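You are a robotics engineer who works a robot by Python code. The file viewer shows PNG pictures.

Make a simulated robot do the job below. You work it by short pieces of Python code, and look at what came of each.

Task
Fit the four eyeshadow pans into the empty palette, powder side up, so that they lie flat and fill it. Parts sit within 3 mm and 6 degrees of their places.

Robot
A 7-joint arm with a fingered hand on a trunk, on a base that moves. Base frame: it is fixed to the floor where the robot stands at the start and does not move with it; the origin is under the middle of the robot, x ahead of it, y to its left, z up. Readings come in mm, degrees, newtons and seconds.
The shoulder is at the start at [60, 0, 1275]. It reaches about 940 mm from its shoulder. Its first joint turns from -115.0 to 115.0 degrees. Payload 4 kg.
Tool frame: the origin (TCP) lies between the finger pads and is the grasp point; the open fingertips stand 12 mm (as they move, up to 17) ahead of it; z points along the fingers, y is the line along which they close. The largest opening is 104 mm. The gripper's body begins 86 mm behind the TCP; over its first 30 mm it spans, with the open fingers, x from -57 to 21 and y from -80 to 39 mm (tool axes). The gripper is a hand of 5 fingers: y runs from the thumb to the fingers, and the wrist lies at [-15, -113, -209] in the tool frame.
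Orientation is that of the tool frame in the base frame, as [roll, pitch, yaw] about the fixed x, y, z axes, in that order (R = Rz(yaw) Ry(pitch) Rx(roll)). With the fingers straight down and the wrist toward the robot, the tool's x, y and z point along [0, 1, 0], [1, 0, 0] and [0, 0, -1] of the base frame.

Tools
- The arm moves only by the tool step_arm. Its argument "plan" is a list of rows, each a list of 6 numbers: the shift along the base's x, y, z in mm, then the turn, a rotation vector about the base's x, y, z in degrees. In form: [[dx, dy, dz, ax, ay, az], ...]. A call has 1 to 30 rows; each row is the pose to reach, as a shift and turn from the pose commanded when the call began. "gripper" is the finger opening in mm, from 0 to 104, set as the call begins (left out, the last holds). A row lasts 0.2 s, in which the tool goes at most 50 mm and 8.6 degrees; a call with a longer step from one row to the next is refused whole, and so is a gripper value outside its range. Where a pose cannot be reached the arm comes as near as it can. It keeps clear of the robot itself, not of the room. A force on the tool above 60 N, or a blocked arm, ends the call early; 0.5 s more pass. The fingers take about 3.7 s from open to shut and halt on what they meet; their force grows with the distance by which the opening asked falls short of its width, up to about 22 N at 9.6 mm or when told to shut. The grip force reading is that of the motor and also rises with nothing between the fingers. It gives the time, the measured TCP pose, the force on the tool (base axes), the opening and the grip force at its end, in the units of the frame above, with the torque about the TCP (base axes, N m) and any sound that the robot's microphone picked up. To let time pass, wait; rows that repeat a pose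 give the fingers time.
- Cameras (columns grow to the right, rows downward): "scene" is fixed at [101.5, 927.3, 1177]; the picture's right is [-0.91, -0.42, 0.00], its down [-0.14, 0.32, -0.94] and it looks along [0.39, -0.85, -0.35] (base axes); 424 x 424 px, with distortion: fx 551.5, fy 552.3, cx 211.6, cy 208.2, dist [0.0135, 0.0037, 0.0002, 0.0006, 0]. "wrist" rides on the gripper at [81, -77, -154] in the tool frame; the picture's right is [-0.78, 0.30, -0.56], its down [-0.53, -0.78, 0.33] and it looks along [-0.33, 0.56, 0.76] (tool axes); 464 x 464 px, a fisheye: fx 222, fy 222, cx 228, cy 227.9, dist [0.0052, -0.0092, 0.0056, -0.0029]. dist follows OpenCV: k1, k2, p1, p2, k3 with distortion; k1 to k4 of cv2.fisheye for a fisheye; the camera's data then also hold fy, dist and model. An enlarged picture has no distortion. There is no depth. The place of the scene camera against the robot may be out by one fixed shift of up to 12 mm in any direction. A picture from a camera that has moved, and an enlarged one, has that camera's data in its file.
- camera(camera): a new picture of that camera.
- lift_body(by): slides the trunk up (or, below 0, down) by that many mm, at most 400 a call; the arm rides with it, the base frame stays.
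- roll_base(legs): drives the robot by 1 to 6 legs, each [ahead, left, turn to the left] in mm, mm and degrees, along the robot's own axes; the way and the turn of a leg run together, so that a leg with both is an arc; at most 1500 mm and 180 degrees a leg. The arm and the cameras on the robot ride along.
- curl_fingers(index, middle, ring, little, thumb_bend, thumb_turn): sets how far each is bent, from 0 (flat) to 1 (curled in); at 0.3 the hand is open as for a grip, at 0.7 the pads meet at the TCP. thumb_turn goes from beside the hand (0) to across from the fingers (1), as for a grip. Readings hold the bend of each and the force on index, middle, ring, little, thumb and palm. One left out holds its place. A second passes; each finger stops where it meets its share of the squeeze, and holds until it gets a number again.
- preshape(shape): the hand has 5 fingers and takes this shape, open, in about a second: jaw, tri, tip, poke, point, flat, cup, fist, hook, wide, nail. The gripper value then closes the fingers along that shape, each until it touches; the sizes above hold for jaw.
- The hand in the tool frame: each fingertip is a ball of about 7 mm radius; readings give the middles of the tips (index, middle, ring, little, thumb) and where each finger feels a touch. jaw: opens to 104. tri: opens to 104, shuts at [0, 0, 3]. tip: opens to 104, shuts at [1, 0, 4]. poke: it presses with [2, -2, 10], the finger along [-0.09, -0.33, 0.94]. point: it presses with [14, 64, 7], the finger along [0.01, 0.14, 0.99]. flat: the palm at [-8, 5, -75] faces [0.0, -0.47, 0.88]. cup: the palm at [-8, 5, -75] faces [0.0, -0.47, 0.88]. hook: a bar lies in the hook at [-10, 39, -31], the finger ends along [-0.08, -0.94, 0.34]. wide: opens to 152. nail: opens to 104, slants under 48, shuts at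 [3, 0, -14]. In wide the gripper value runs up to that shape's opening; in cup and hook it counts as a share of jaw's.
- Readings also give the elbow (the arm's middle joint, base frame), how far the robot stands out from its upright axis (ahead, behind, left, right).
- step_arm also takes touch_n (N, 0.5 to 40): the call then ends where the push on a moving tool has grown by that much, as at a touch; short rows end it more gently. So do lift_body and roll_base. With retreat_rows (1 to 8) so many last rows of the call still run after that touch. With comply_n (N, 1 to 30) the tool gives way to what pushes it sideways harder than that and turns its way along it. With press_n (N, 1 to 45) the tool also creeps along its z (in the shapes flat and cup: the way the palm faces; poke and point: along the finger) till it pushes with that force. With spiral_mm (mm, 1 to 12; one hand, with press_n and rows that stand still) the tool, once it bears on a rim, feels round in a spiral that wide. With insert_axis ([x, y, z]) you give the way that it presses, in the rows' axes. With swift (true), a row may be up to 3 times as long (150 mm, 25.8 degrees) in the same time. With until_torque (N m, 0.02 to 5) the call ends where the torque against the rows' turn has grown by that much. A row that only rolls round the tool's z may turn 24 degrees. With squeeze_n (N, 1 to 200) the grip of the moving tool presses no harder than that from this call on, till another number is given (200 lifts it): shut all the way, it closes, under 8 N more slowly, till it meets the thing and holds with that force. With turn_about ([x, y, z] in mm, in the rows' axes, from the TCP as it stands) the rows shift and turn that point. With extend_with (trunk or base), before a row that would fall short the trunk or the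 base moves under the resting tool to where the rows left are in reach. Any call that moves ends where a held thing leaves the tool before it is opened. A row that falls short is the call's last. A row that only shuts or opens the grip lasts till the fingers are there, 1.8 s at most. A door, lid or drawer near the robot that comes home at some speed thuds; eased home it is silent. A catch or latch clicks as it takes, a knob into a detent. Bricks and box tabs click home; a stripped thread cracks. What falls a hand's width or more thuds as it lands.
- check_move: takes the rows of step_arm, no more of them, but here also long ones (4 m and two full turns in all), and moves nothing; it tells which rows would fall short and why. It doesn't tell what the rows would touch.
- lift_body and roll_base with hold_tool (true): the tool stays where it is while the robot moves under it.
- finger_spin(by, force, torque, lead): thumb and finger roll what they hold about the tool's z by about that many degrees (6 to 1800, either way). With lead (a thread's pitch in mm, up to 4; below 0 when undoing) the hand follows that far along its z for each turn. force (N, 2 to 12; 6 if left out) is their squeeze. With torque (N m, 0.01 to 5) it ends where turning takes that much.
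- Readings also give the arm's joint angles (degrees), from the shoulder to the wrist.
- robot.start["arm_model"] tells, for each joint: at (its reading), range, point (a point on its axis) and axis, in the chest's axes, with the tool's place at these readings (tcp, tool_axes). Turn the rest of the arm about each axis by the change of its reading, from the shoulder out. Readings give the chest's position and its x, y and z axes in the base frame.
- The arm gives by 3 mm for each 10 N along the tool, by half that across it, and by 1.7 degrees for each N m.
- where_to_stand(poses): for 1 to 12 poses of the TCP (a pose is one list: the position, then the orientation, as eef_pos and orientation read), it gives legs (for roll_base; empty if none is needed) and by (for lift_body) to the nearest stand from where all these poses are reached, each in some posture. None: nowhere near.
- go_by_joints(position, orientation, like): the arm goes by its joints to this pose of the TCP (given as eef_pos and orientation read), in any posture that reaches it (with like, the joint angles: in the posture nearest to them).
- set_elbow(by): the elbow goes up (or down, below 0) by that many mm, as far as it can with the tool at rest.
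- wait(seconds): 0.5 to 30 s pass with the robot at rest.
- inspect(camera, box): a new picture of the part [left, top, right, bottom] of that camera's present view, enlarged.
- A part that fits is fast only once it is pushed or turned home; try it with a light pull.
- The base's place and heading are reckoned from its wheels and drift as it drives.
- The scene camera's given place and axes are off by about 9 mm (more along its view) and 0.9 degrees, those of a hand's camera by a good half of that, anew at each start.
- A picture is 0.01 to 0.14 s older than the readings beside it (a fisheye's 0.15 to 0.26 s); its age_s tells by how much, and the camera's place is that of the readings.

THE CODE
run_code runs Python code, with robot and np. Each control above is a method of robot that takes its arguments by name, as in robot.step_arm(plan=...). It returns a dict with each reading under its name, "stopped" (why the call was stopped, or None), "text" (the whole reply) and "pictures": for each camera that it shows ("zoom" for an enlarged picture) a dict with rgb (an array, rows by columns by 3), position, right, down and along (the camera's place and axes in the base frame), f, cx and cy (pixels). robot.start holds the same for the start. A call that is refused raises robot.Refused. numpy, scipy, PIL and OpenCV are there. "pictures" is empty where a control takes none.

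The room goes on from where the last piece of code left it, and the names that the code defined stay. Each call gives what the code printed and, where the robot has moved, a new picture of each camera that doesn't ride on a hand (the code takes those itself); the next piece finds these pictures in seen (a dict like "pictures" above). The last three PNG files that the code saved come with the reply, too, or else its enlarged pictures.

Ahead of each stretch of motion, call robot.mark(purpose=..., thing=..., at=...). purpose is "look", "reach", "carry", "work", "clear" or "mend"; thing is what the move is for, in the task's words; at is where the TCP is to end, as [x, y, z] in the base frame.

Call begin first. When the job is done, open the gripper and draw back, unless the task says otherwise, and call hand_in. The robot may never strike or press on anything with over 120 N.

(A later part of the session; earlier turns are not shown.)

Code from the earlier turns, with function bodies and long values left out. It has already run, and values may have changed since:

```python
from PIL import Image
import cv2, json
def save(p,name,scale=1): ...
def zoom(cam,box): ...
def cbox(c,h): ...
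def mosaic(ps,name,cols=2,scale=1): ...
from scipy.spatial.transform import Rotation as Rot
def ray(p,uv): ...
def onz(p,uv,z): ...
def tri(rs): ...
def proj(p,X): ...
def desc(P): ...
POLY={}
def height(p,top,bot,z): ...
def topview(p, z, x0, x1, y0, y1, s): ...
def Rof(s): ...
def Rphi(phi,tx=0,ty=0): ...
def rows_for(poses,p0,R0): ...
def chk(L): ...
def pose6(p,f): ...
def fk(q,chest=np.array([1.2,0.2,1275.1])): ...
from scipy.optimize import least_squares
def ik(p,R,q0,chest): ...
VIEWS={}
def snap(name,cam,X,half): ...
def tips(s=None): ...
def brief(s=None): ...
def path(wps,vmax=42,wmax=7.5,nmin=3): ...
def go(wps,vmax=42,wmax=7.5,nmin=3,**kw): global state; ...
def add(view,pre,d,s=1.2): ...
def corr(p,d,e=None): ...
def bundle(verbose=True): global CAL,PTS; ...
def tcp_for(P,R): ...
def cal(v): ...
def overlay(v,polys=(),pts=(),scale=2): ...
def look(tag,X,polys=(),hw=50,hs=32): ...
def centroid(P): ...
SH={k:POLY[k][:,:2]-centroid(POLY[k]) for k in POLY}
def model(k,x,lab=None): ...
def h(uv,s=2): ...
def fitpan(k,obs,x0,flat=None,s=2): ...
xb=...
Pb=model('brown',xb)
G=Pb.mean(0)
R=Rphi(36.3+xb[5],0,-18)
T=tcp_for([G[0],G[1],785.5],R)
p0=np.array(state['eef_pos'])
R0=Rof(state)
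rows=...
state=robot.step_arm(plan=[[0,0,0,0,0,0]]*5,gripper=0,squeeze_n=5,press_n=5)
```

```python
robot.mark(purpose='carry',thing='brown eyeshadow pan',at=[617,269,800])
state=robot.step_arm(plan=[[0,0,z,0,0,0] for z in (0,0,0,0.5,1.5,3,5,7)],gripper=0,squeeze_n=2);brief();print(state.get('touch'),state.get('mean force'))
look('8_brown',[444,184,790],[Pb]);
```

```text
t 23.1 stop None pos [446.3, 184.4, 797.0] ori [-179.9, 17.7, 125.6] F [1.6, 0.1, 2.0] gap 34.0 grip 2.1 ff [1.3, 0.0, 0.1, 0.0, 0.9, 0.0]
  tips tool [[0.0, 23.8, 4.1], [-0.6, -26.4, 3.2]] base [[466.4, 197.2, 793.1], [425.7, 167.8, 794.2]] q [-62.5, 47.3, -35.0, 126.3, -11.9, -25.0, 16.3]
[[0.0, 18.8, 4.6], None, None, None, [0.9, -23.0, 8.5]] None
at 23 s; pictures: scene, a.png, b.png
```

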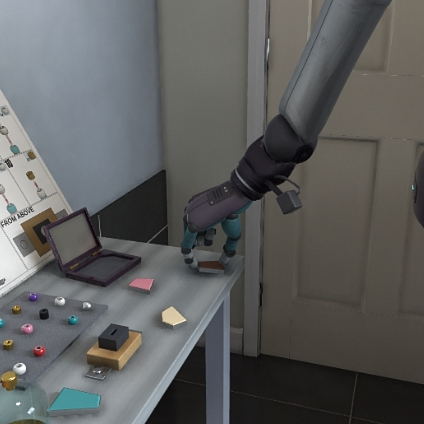

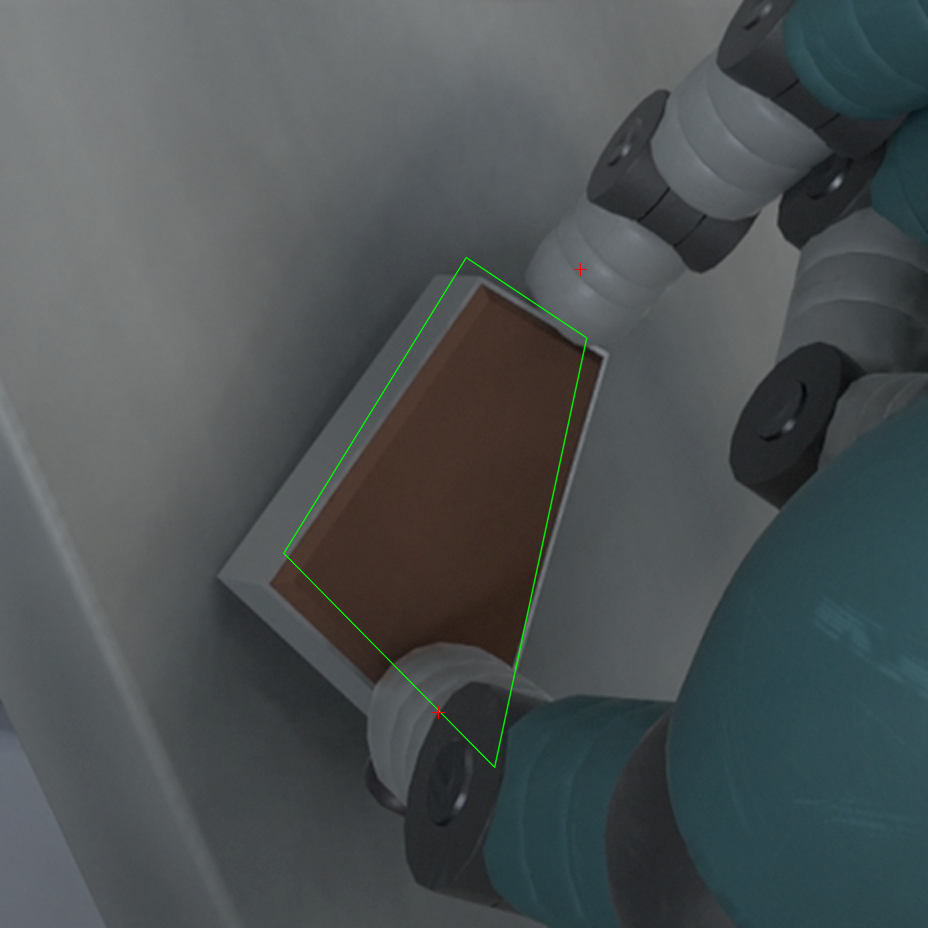

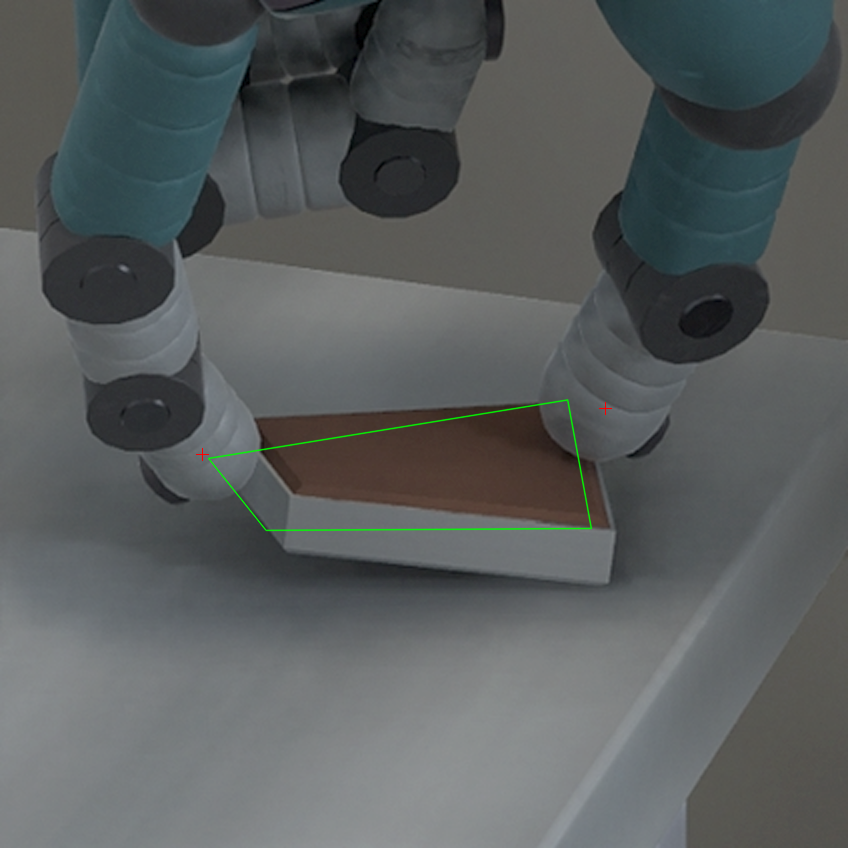

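```python
robot.mark(purpose='mend',thing='brown eyeshadow pan',at=[445,184,797])
state=robot.preshape(shape='nail');brief()
state=robot.step_arm(plan=[[0,0,0,0,0,0]],gripper=48,squeeze_n=10);brief();print(state['text'])
look('9_brown',[444,184,800],[Pb],hw=56,hs=36);
```

```text
t 24.0 stop None pos [446.2, 184.6, 796.7] ori [-179.9, 17.7, 125.6] F [0.5, -0.7, -0.3] gap 97.4 grip 0.1 ff [0.0, 0.0, 0.0, 0.0, 0.0, 0.1]
  tips tool [[-0.2, 55.8, 2.7], [-0.4, -57.8, 1.8]] base [[492.2, 216.2, 794.1], [399.7, 150.2, 795.2]] q [-62.5, 47.4, -35.0, 126.3, -11.8, -25.1, 16.3]
t 25.9 stop None pos [446.3, 184.6, 796.7] ori [-179.9, 17.7, 125.6] F [0.4, 0.3, -0.3] gap 48.9 grip 0.0 ff [0.1, 0.1, 0.0, 0.1, 0.0, 0.1]
  tips tool [[1.3, 31.3, -14.4], [0.8, -32.1, -13.8]] base [[468.5, 207.4, 810.0], [417.3, 170.0, 809.7]] q [-62.5, 47.4, -35.0, 126.3, -11.8, -25.1, 16.3]
time: 25.9
eef_pos: [446.3, 184.6, 796.7]
orientation: [-179.9, 17.7, 125.6]
force: [0.4, 0.3, -0.3]
mean force: [-0.08, 0.02, -0.03]
wrist_torque: [0.0, -0.01, 0.01]
finger_gap: 48.9
grip_force: 0.0
shape: nail
bend: [0.6, 0.93, 0.95, 0.96, 0.38, 1.0]
finger forces: [0.1, 0.1, 0.0, 0.1, 0.0, 0.1]
fingertips: [[1.3, 31.3, -14.4], [-8.4, -3.8, -46.3], [-25.1, -6.6, -55.7], [-35.8, -8.6, -62.0], [0.8, -32.1, -13.8]]
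joint angles: [-62.5, 47.4, -35.0, 126.3, -11.8, -25.1, 16.3]
elbow: [179.0, 228.8, 1312.9]
joints allow a turn about the tool's z of: [220.0, -40.0]
trunk travel left (down, up): [-656.0, 334.0]
robot x, y, heading: [-1.1, -3.2, 0.1]
stands out: [498.0, 276.0, 308.0, 276.0]
chest position: [0.4, 0.4, 1076.4]
chest axes: [[1.0, 0.0, -0.001], [0.0, 1.0, -0.0017], [0.001, 0.0017, 1.0]]
at 26 s; pictures: scene, a.png, b.png
```

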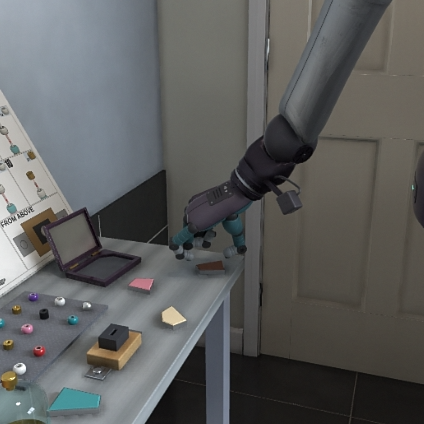

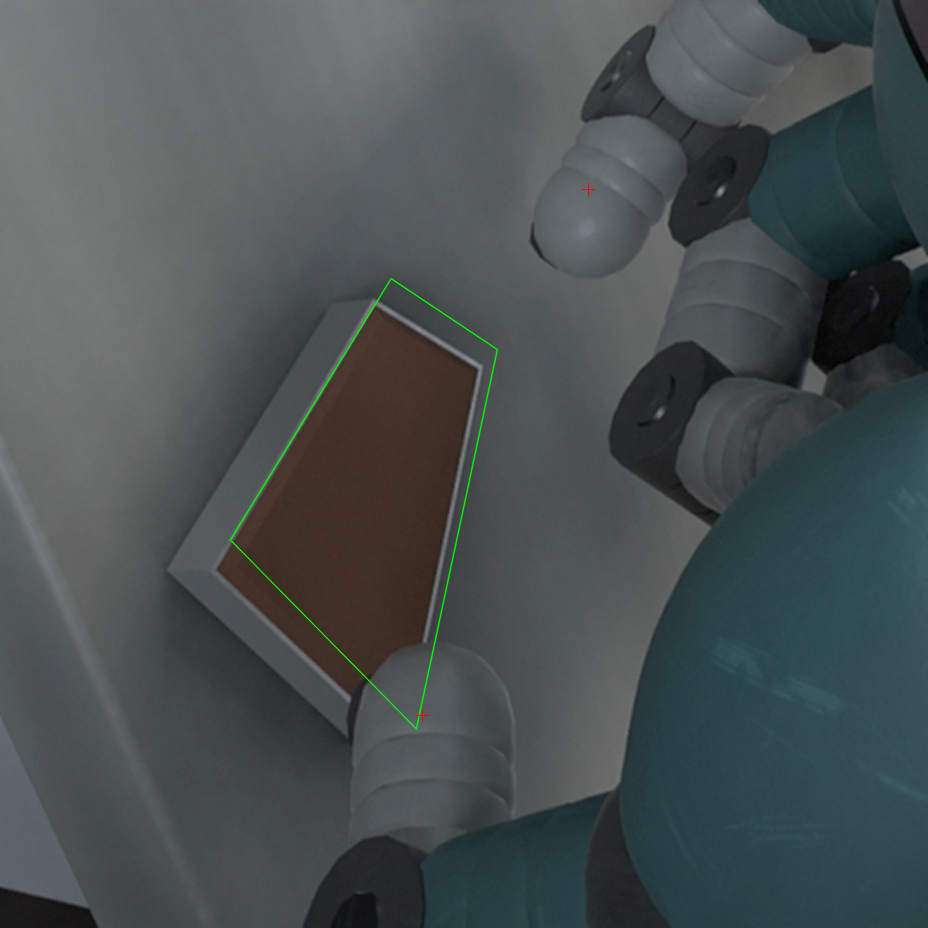

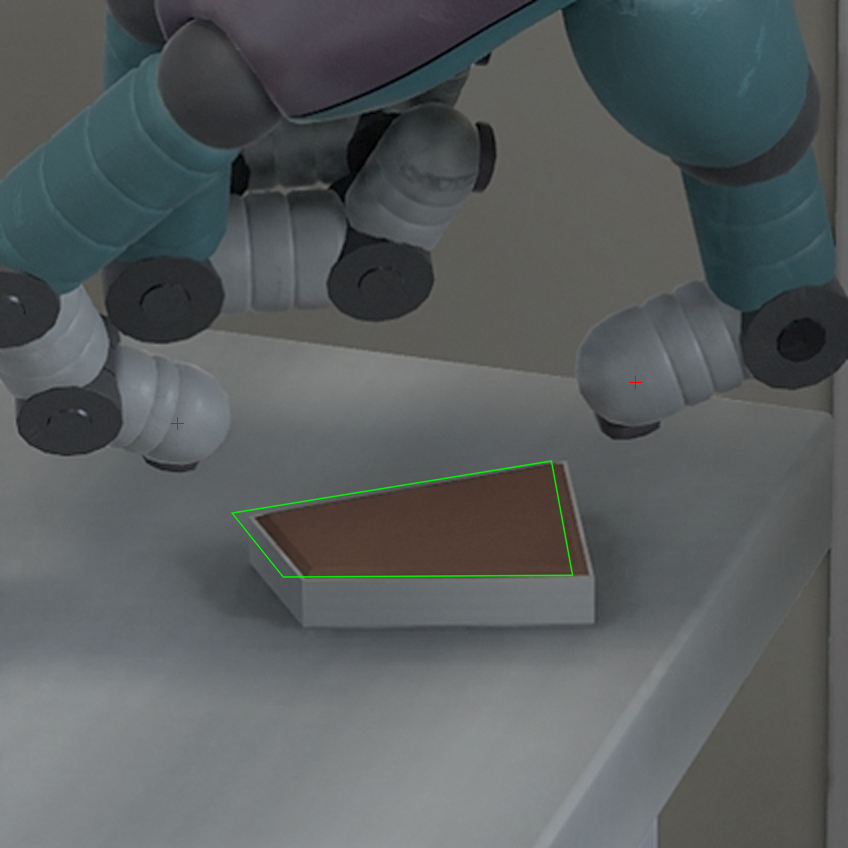

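```python
xb=fitpan('brown',{'s9_brown':{0:(249,516),1:(302,578),2:(594,575),3:(566,462)},'w9_brown':{0:(482,366),1:(374,298),2:(211,570),'2b':(166,570)}},[445,184,787.3,0,0,0])
Pb=model('brown',xb);G=Pb.mean(0);print(G)
r=robot.check_move(plan=[[0,0,0,0,0,0]]);print(r['text'],r.keys())
a=snap('s9_idx','scene',tips()[0]-[0,0,14],16);b=snap('s9_th','scene',tips()[1]-[0,0,14],16)
c=snap('w9_idx','wrist',tips()[0]-[0,0,3],22);d=snap('w9_th','wrist',tips()[1]-[0,0,3],26)
def mos(ims,name,cols=2):
    ims=[Image.fromarray(i).resize((464,464),Image.LANCZOS) if i.shape[0]!=464 else Image.fromarray(i) for i in ims]
    M=Image.new('RGB',(464*cols,464*((len(ims)+cols-1)//cols)))
    for i,im in enumerate(ims): M.paste(im,((i%cols)*464,(i//cols)*464))
    M.save(name)
mos([overlay(v,[],tips(),1) for v in (a,b,c,d)],'m.png')
```

```text
brown pose [441.53 180.38 787.02   0.23  -0.15   0.37] res [ 1.1  0.4  2.   1.6  0.5  1.7  0.6  0.6  1.3 -0.8  0.4  0.   1.3 -0.1  1.8 -0.8]
[442.77 181.85 787.03]
every row is in reach
fingertips at the last pose, as now bent (base frame): [[468.0, 206.0, 811.0], [439.0, 187.0, 845.0], [444.0, 175.0, 858.0], [448.0, 167.0, 868.0], [417.0, 170.0, 811.0]] dict_keys(['stopped', 'text', 'every row is in reach', 'fingertips at the last pose, as now bent (base frame)', 'pictures'])
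at 26 s; pictures: scene, m.png
```

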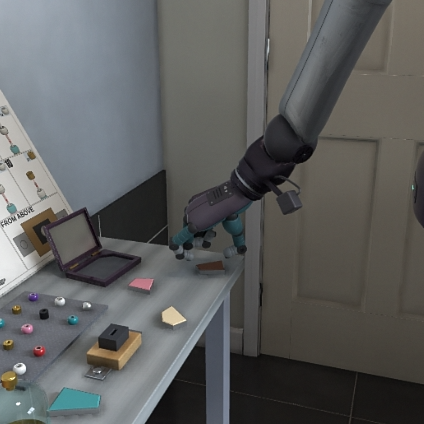

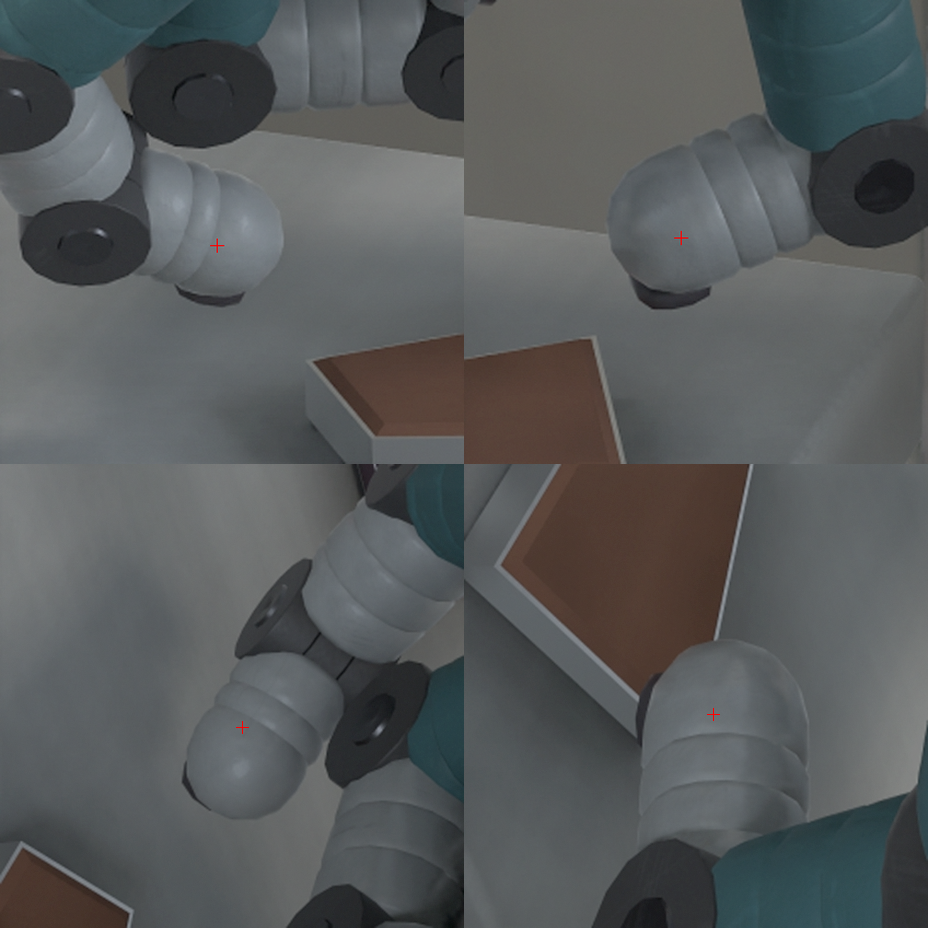

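```python
PIN=np.array([1.4,-0.5,-15.3])
R=Rphi(36.5,0,-19);T=tcp_for([442.7,181.9,789.5],R);print(T)
robot.mark(purpose='mend',thing='brown eyeshadow pan',at=T.tolist())
go([(T+[0,0,11],R),(T,R)],vmax=6)
print(state.get('touch'),state.get('mean force'))
look('10_brown',[443,182,790],[Pb]);
```

```text
[446.85 177.13 775.49]
t 27.6 stop None pos [446.5, 176.0, 776.4] ori [179.8, 19.3, 126.1] F [0.1, -0.2, 0.9] gap 48.2 grip 0.2 ff [0.0, 0.0, 0.1, 0.0, 0.1, 0.0]
  tips tool [[1.3, 31.3, -14.4], [0.8, -32.1, -13.8]] base [[468.2, 199.3, 789.7], [417.4, 161.3, 789.1]] q [-62.9, 52.5, -35.3, 126.1, -9.2, -29.3, 15.5]
None None
at 28 s; pictures: scene, a.png, b.png
```

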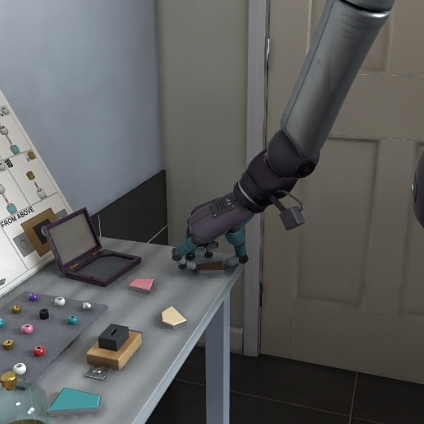

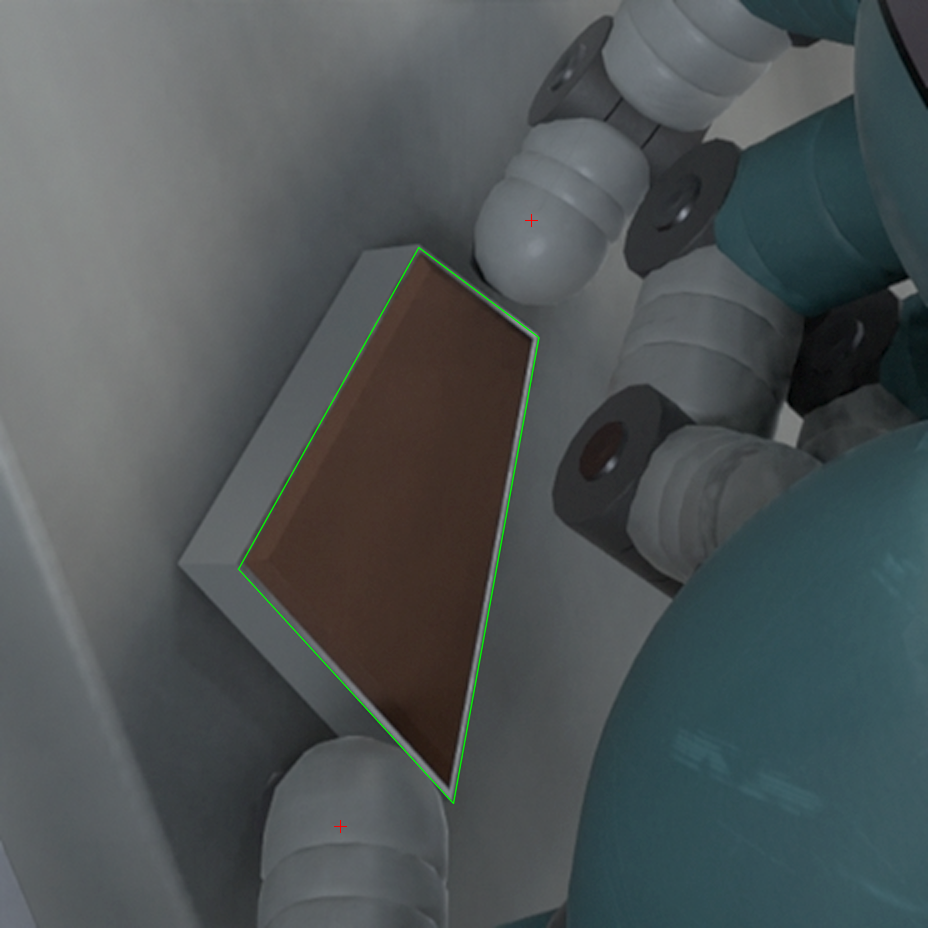

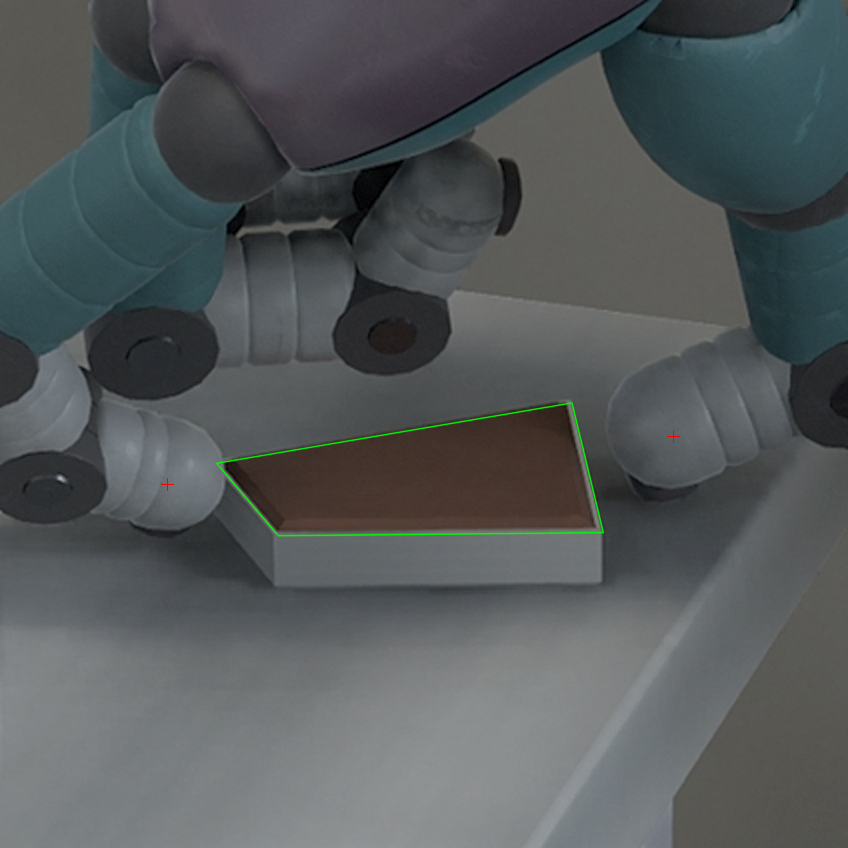

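```python
state=robot.step_arm(plan=[[-0.5,1,-0.8,0,0,0]]*3,press_n=3);brief();print(state.get('touch'),state.get('mean force'))
state=robot.step_arm(plan=[[0,0,0,0,0,0]]*3,gripper=0,squeeze_n=10,press_n=3);brief();print(state.get('touch'),state.get('mean force'))
look('11_brown',[443,182,790],[Pb]);
```

```text
t 28.5 stop None pos [445.3, 177.1, 776.2] ori [179.8, 19.3, 126.1] F [-0.1, -0.8, 3.9] gap 48.2 grip 0.0 ff [1.2, 0.0, 0.0, 0.1, 3.3, 0.1]
  tips tool [[1.3, 31.3, -14.4], [-0.2, -32.3, -14.0]] base [[467.0, 200.4, 789.5], [416.6, 161.6, 789.4]] q [-63.0, 52.9, -35.2, 126.0, -8.9, -29.4, 15.5]
[[4.5, 27.8, -5.5], None, None, None, [6.6, -27.1, -7.3]] [-0.12, -0.39, 2.47]
t 30.3 stop None pos [446.8, 178.4, 774.7] ori [179.8, 19.3, 126.1] F [0.4, -0.4, 3.2] gap 41.3 grip 10.1 ff [10.3, 0.1, 0.1, 0.0, 8.1, 0.1]
  tips tool [[1.4, 26.8, -14.8], [0.8, -27.2, -15.2]] base [[464.7, 199.2, 788.3], [421.4, 167.0, 788.7]] q [-63.1, 53.0, -35.1, 125.9, -8.8, -29.5, 15.5]
[[-0.5, 22.7, -9.3], None, None, None, [-1.7, -21.9, -8.6]] [0.52, 0.43, 3.35]
at 30 s; pictures: scene, a.png, b.png
```

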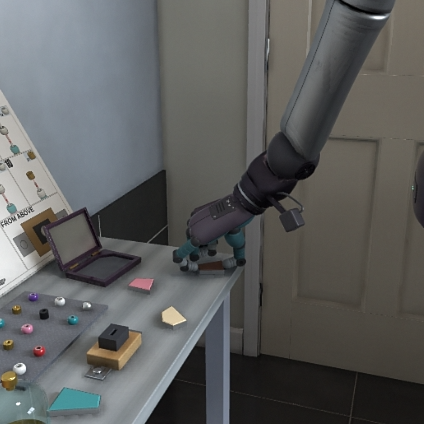

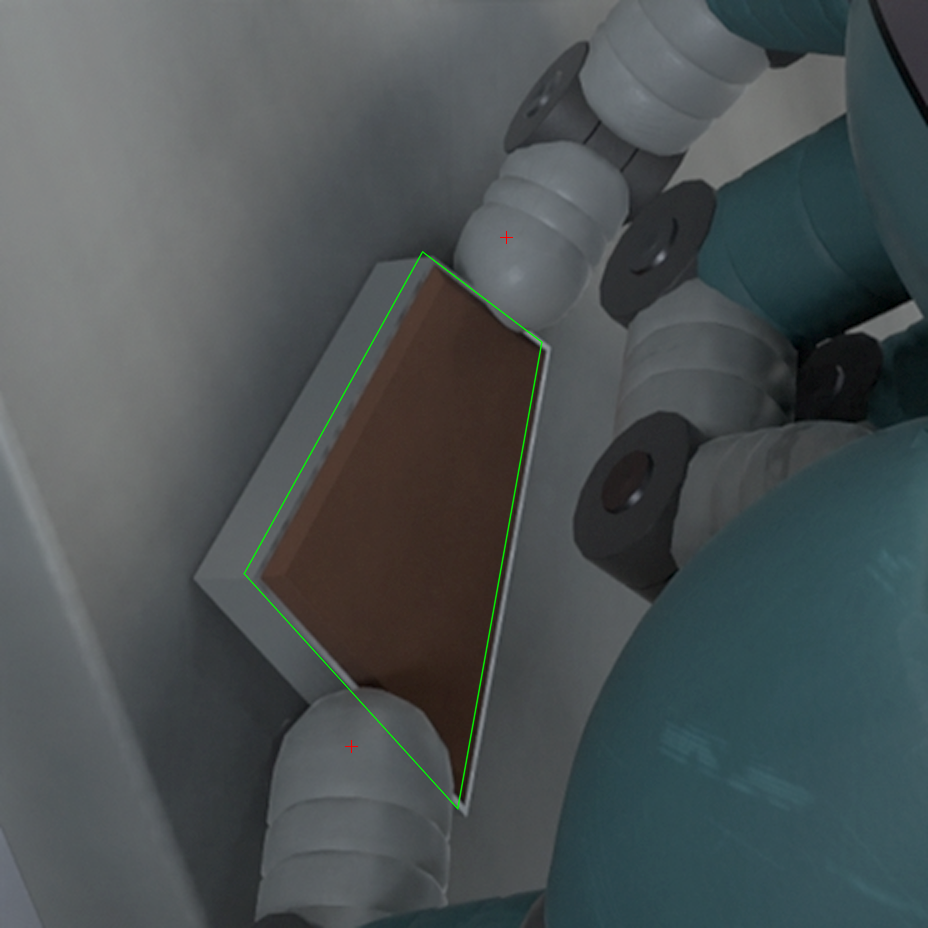

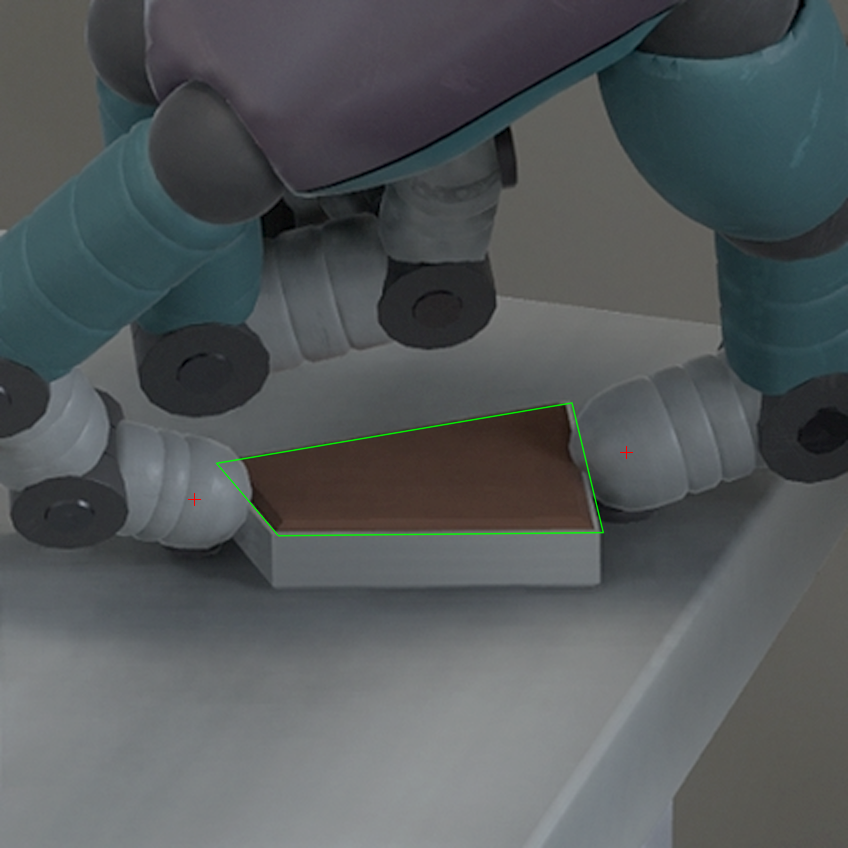

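```python
robot.mark(purpose='carry',thing='brown eyeshadow pan',at=[622,269,790])
state=robot.step_arm(plan=[[0,0,z,0,0,0] for z in (3,9,17,25)]);brief();print(state.get('touch'))
look('12_brown',[443,182,813],[Pb+[0,0,23]]);
```

```text
t 31.7 stop None pos [445.6, 177.0, 798.1] ori [179.9, 19.3, 126.2] F [-0.2, -1.1, -0.5] gap 40.6 grip 10.2 ff [7.8, 0.1, 0.0, 0.0, 7.9, 0.1]
  tips tool [[1.4, 26.8, -14.8], [1.6, -28.3, -15.2]] base [[463.5, 197.8, 811.6], [418.9, 165.5, 811.9]] q [-63.4, 47.8, -36.2, 127.2, -10.8, -26.2, 14.6]
[[-1.9, 22.8, -10.2], None, None, None, [-1.1, -22.5, -8.5]]
at 32 s; pictures: scene, a.png, b.png
```

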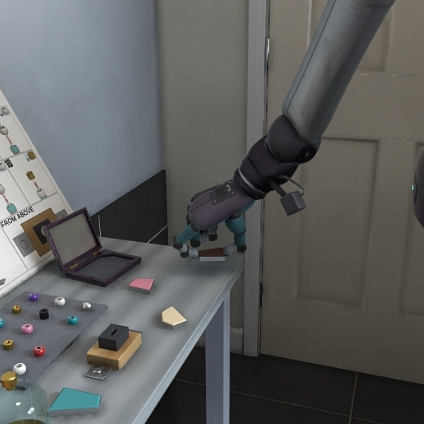

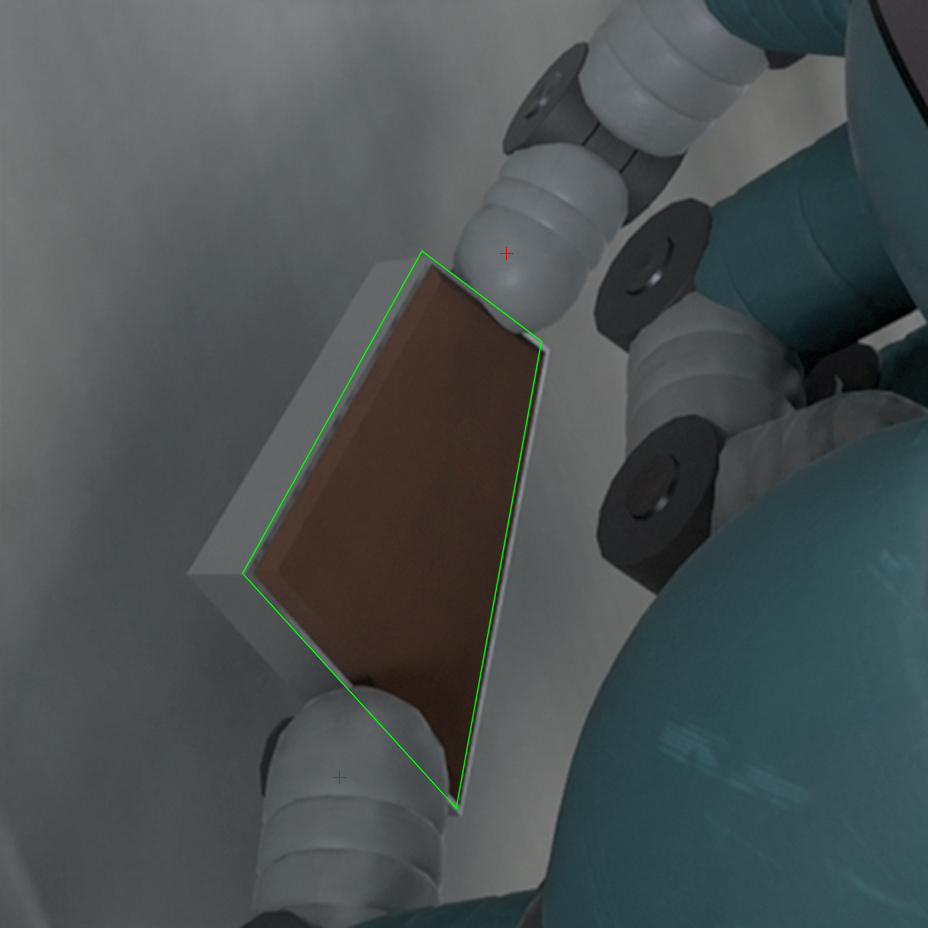

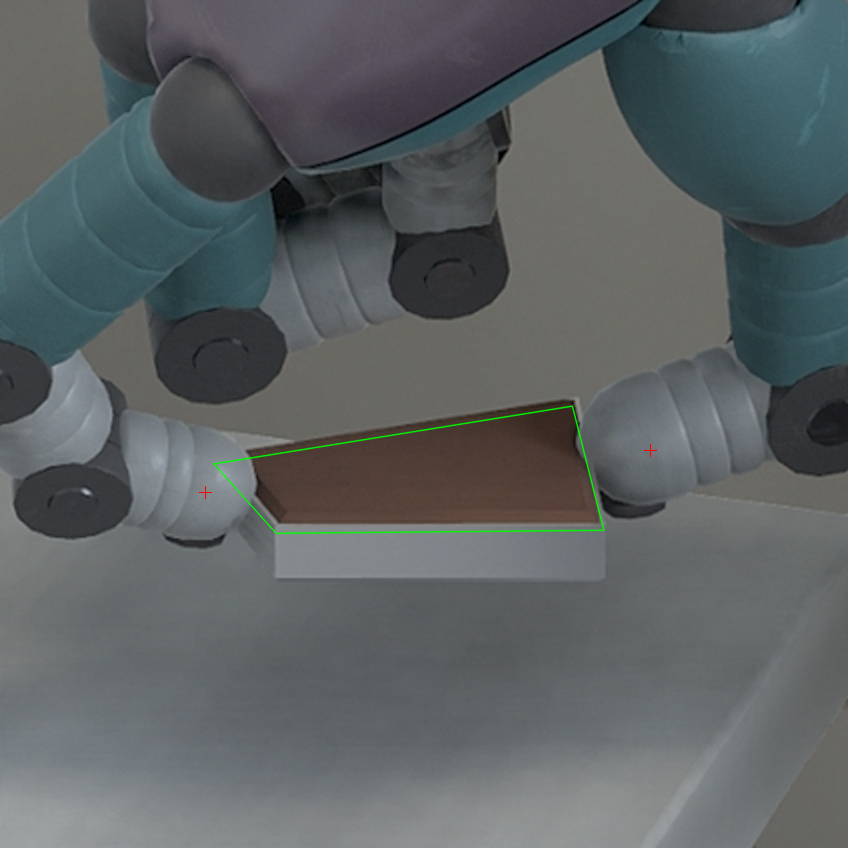

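```python
def layout(W=None):
    W=np.array([PTS['pal'+k][:2] for k in 'ABCDE']) if W is None else W
    keys=['brown','pink','cream','teal']
    # walls: 0 left(A-B),1 near,2 right,3 chamfer,4 far
    wall=[('brown',0,0),('brown',3,4),('pink',1,0),('pink',2,1),('teal',1,1),('teal',2,2),('cream',0,2),('cream',1,3),('cream',2,4)]
    inner=[('brown',1,'pink',0),('pink',3,'teal',0),('teal',3,'cream',4),('cream',3,'brown',2)]
    def PP(x): return {k:model(k,np.array([x[3*i],x[3*i+1],0,0,0,x[3*i+2]]))[:,:2] for i,k in enumerate(keys)}
    def dist(p,P,e):
        a=P[e];b=P[(e+1)%len(P)];t=(b-a)/np.linalg.norm(b-a);return (p-a)@np.array([-t[1],t[0]])
    def gaps(x):
        P=PP(x);gw=[dist(P[k][(e+j)%len(P[k])],W,w) for k,e,w in wall for j in (0,1)]
        gi=[-dist(P[k][(e+j)%len(P[k])],P[m],n) for k,e,m,n in inner for j in (0,1)]+[-dist(P['teal'][0],P['brown'],2),-dist(P['brown'][2],P['teal'],0)]
        return np.array(gw),np.array(gi)
    def f(x): gw,gi=gaps(x);return np.r_[gw-x[12],gi-x[12]]
    s=least_squares(f,[617,268,42,586,277,-112,612,227,-81,585,236,58,1]);print(gaps(s.x))
    return {k:s.x[3*i:3*i+3] for i,k in enumerate(keys)},PP(s.x),W
LAY,LP,W=layout();print(LAY)
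for k in LP: print(k,LP[k].round(1).tolist())
xh=fitpan('brown',{'s12_brown':{1:(275,524),2:(605,526),3:(579,398),'1b':(275,578),'2b':(605,580)},'w12_brown':{0:(550,349),1:(430,256),2:(245,574),3:(461,816),'2b':(188,573),'1b':(373,263)}},[441,180,811,0,0,0])
def inhand(x,s=None):
    s=s or state;Rm=Rot.from_rotvec([x[3],x[4],0],degrees=True)*Rot.from_euler('z',x[5],degrees=True);Ri=Rof(s).inv()
    return Ri.apply(x[:3]-np.array(s['eef_pos'])),Ri*Rm
def tool_for(H,c,yaw):
    R=Rot.from_euler('z',yaw,degrees=True)*H[1].inv();return np.array(c,float)-R.apply(H[0]),R
H=inhand(xh);T,R=tool_for(H,[LAY['brown'][0],LAY['brown'][1],806],LAY['brown'][2]);print(T,R.as_euler('xyz',degrees=True))
print(robot.check_move(plan=path([(T,R)]))['text'])
```

```text
(array([1.13, 1.17, 1.08, 1.07, 1.  , 0.85, 1.21, 0.97, 1.16, 1.  , 0.91, 0.92, 0.73, 1.59, 1.02, 1.09, 1.01, 1.19]), array([1.09, 1.  , 0.75, 1.09, 0.88, 1.37, 1.14, 1.13, 1.15, 1.  ]))
{'brown': array([617.45, 268.3 ,  42.54]), 'pink': array([ 588.1 ,  277.05, -111.7 ]), 'cream': array([612.6 , 226.74, -79.99]), 'teal': array([585.07, 235.31,  59.56])}
brown [[632.4, 290.7], [610.8, 291.5], [595.8, 255.3], [630.5, 243.4]]
pink [[594.9, 255.8], [609.7, 291.7], [572.6, 293.2], [571.7, 263.6]]
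cream [[590.3, 208.0], [613.3, 207.8], [629.8, 222.7], [630.4, 242.3], [609.1, 249.6]]
teal [[607.8, 250.0], [571.8, 262.8], [570.4, 209.2], [589.4, 208.3]]
brown pose [441.33 179.89 810.8   -0.31  -0.62  -0.73] res [ 0.7  0.6 -0.4 -0.1 -0.3  0.2  0.8  0.3 -0.7 -0.4  0.3  0.2  0.1 -0.   0.6 -0.2  0.   0.1 -1.   0.1  0.5 -0.1]
[622.38 269.08 793.24] [-179.77   18.68  169.58]
every row is in reach
fingertips at the last pose, as now bent (base frame): [[623.0, 297.0, 807.0], [613.0, 270.0, 853.0], [625.0, 265.0, 865.0], [635.0, 262.0, 873.0], [612.0, 243.0, 808.0]]
at 32 s; pictures: scene
```

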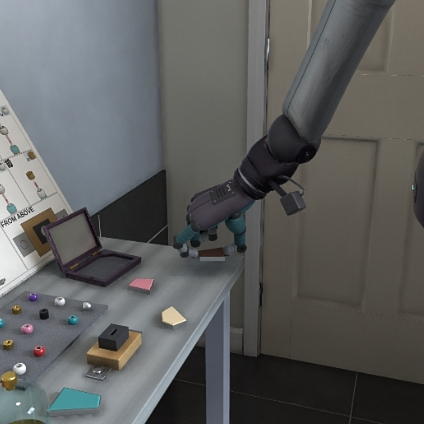

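```python
robot.mark(purpose='carry',thing='brown eyeshadow pan',at=[622.4,269,784])
pm=np.array(state['eef_pos'])*0.3+T*0.7;pm[2]=805
Rm=Rot.from_rotvec((R*Rof(state).inv()).as_rotvec()*0.75)*Rof(state)
go([(pm,Rm),(T,R)],vmax=25,wmax=6);print(state.get('touch'))
def held(k,H,s=None):
    s=s or state;Rm=Rof(s)*H[1];c=Rof(s).apply(H[0])+np.array(s['eef_pos']);return Rm.apply(np.c_[SH[k],np.zeros(len(SH[k]))])+c
def well(): return np.array([PTS['pal'+k] for k in 'ABCDE'])
def outer(): return np.array([PTS['pal'+k] for k in ['oA','oB','oC','oD']])
look('13_pal',[603,255,793],[held('brown',H),well(),outer()],hw=76,hs=44);
```

```text
t 34.4 stop None pos [623.7, 268.3, 793.3] ori [-179.6, 18.6, 169.7] F [0.9, 0.4, -0.2] gap 40.7 grip 9.8 ff [7.9, 0.1, 0.0, 0.1, 7.7, 0.0]
  tips tool [[1.4, 26.8, -14.8], [1.6, -27.8, -14.8]] base [[622.6, 295.8, 806.7], [612.6, 242.2, 807.0]] q [-28.8, 58.0, -15.1, 83.3, -91.0, -32.6, 41.7]
[[-1.1, 21.9, -9.6], None, None, None, [-2.2, -22.7, -9.1]]
at 34 s; pictures: scene, a.png, b.png
```

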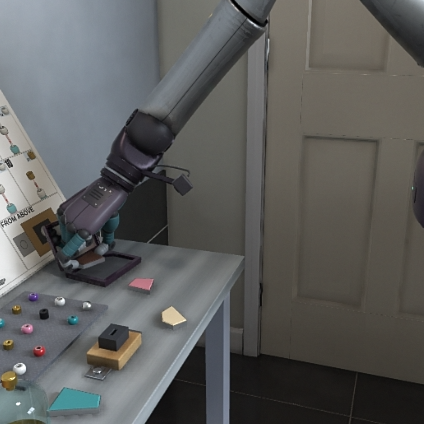

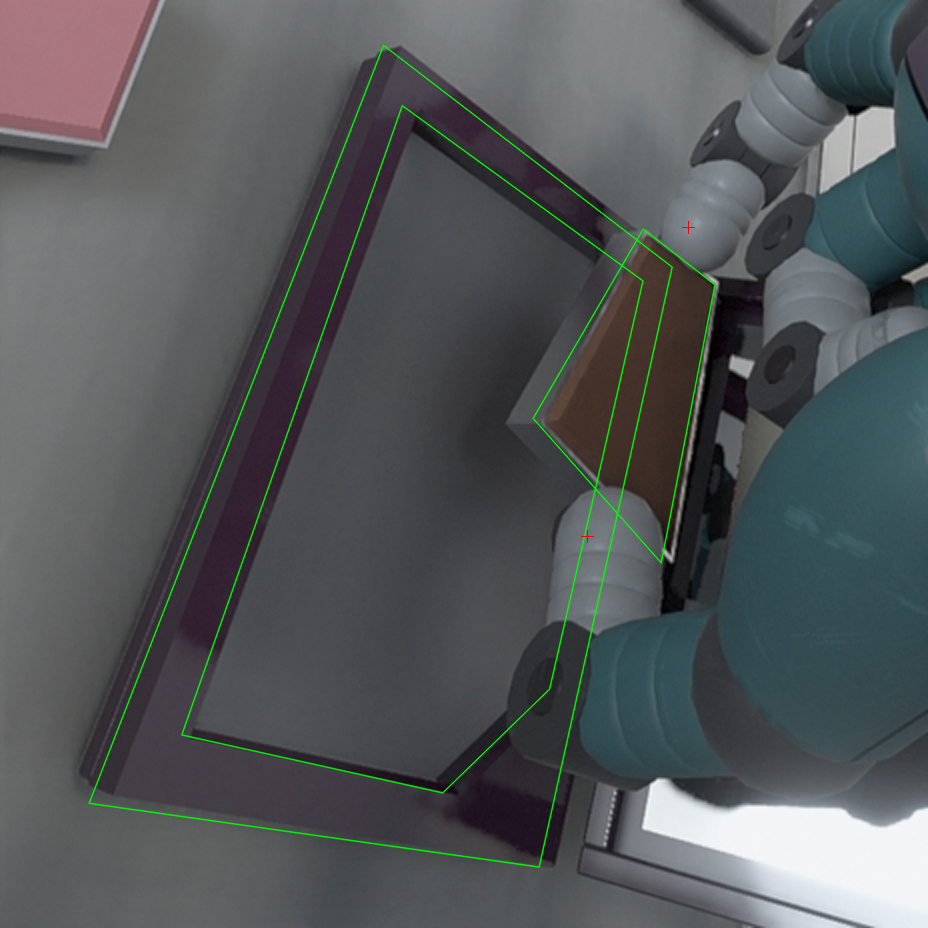

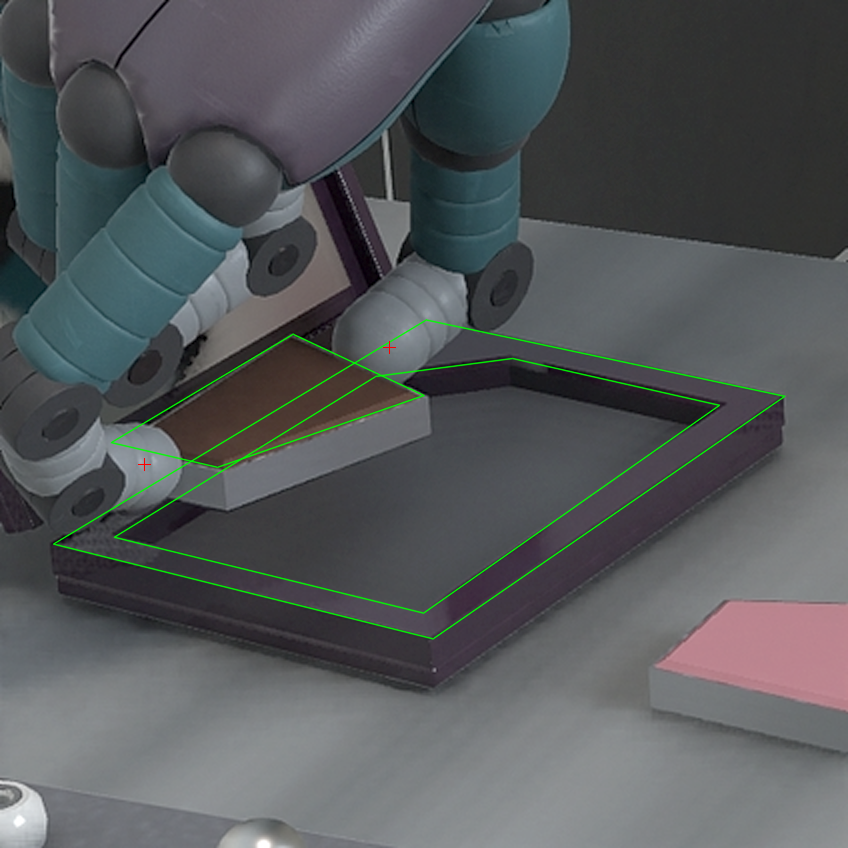

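```python
def plain(v,name,g=0.6):
    im=cv2.resize(v['rgb'].astype(np.uint8),None,fx=2,fy=2,interpolation=cv2.INTER_CUBIC).astype(float)
    im=np.clip(im/np.percentile(im,93)*200,0,255)
    Image.fromarray(np.clip(255*(im/255.)**0.8,0,255).astype(np.uint8)).save(name)
plain(VIEWS['w13_pal'],'a.png');plain(snap('s13_b','scene',[615,268,788],26),'b.png');plain(snap('w13_b','wrist',[612,268,800],50),'c.png')
```

```text
at 34 s; pictures: a.png, b.png, c.png
```

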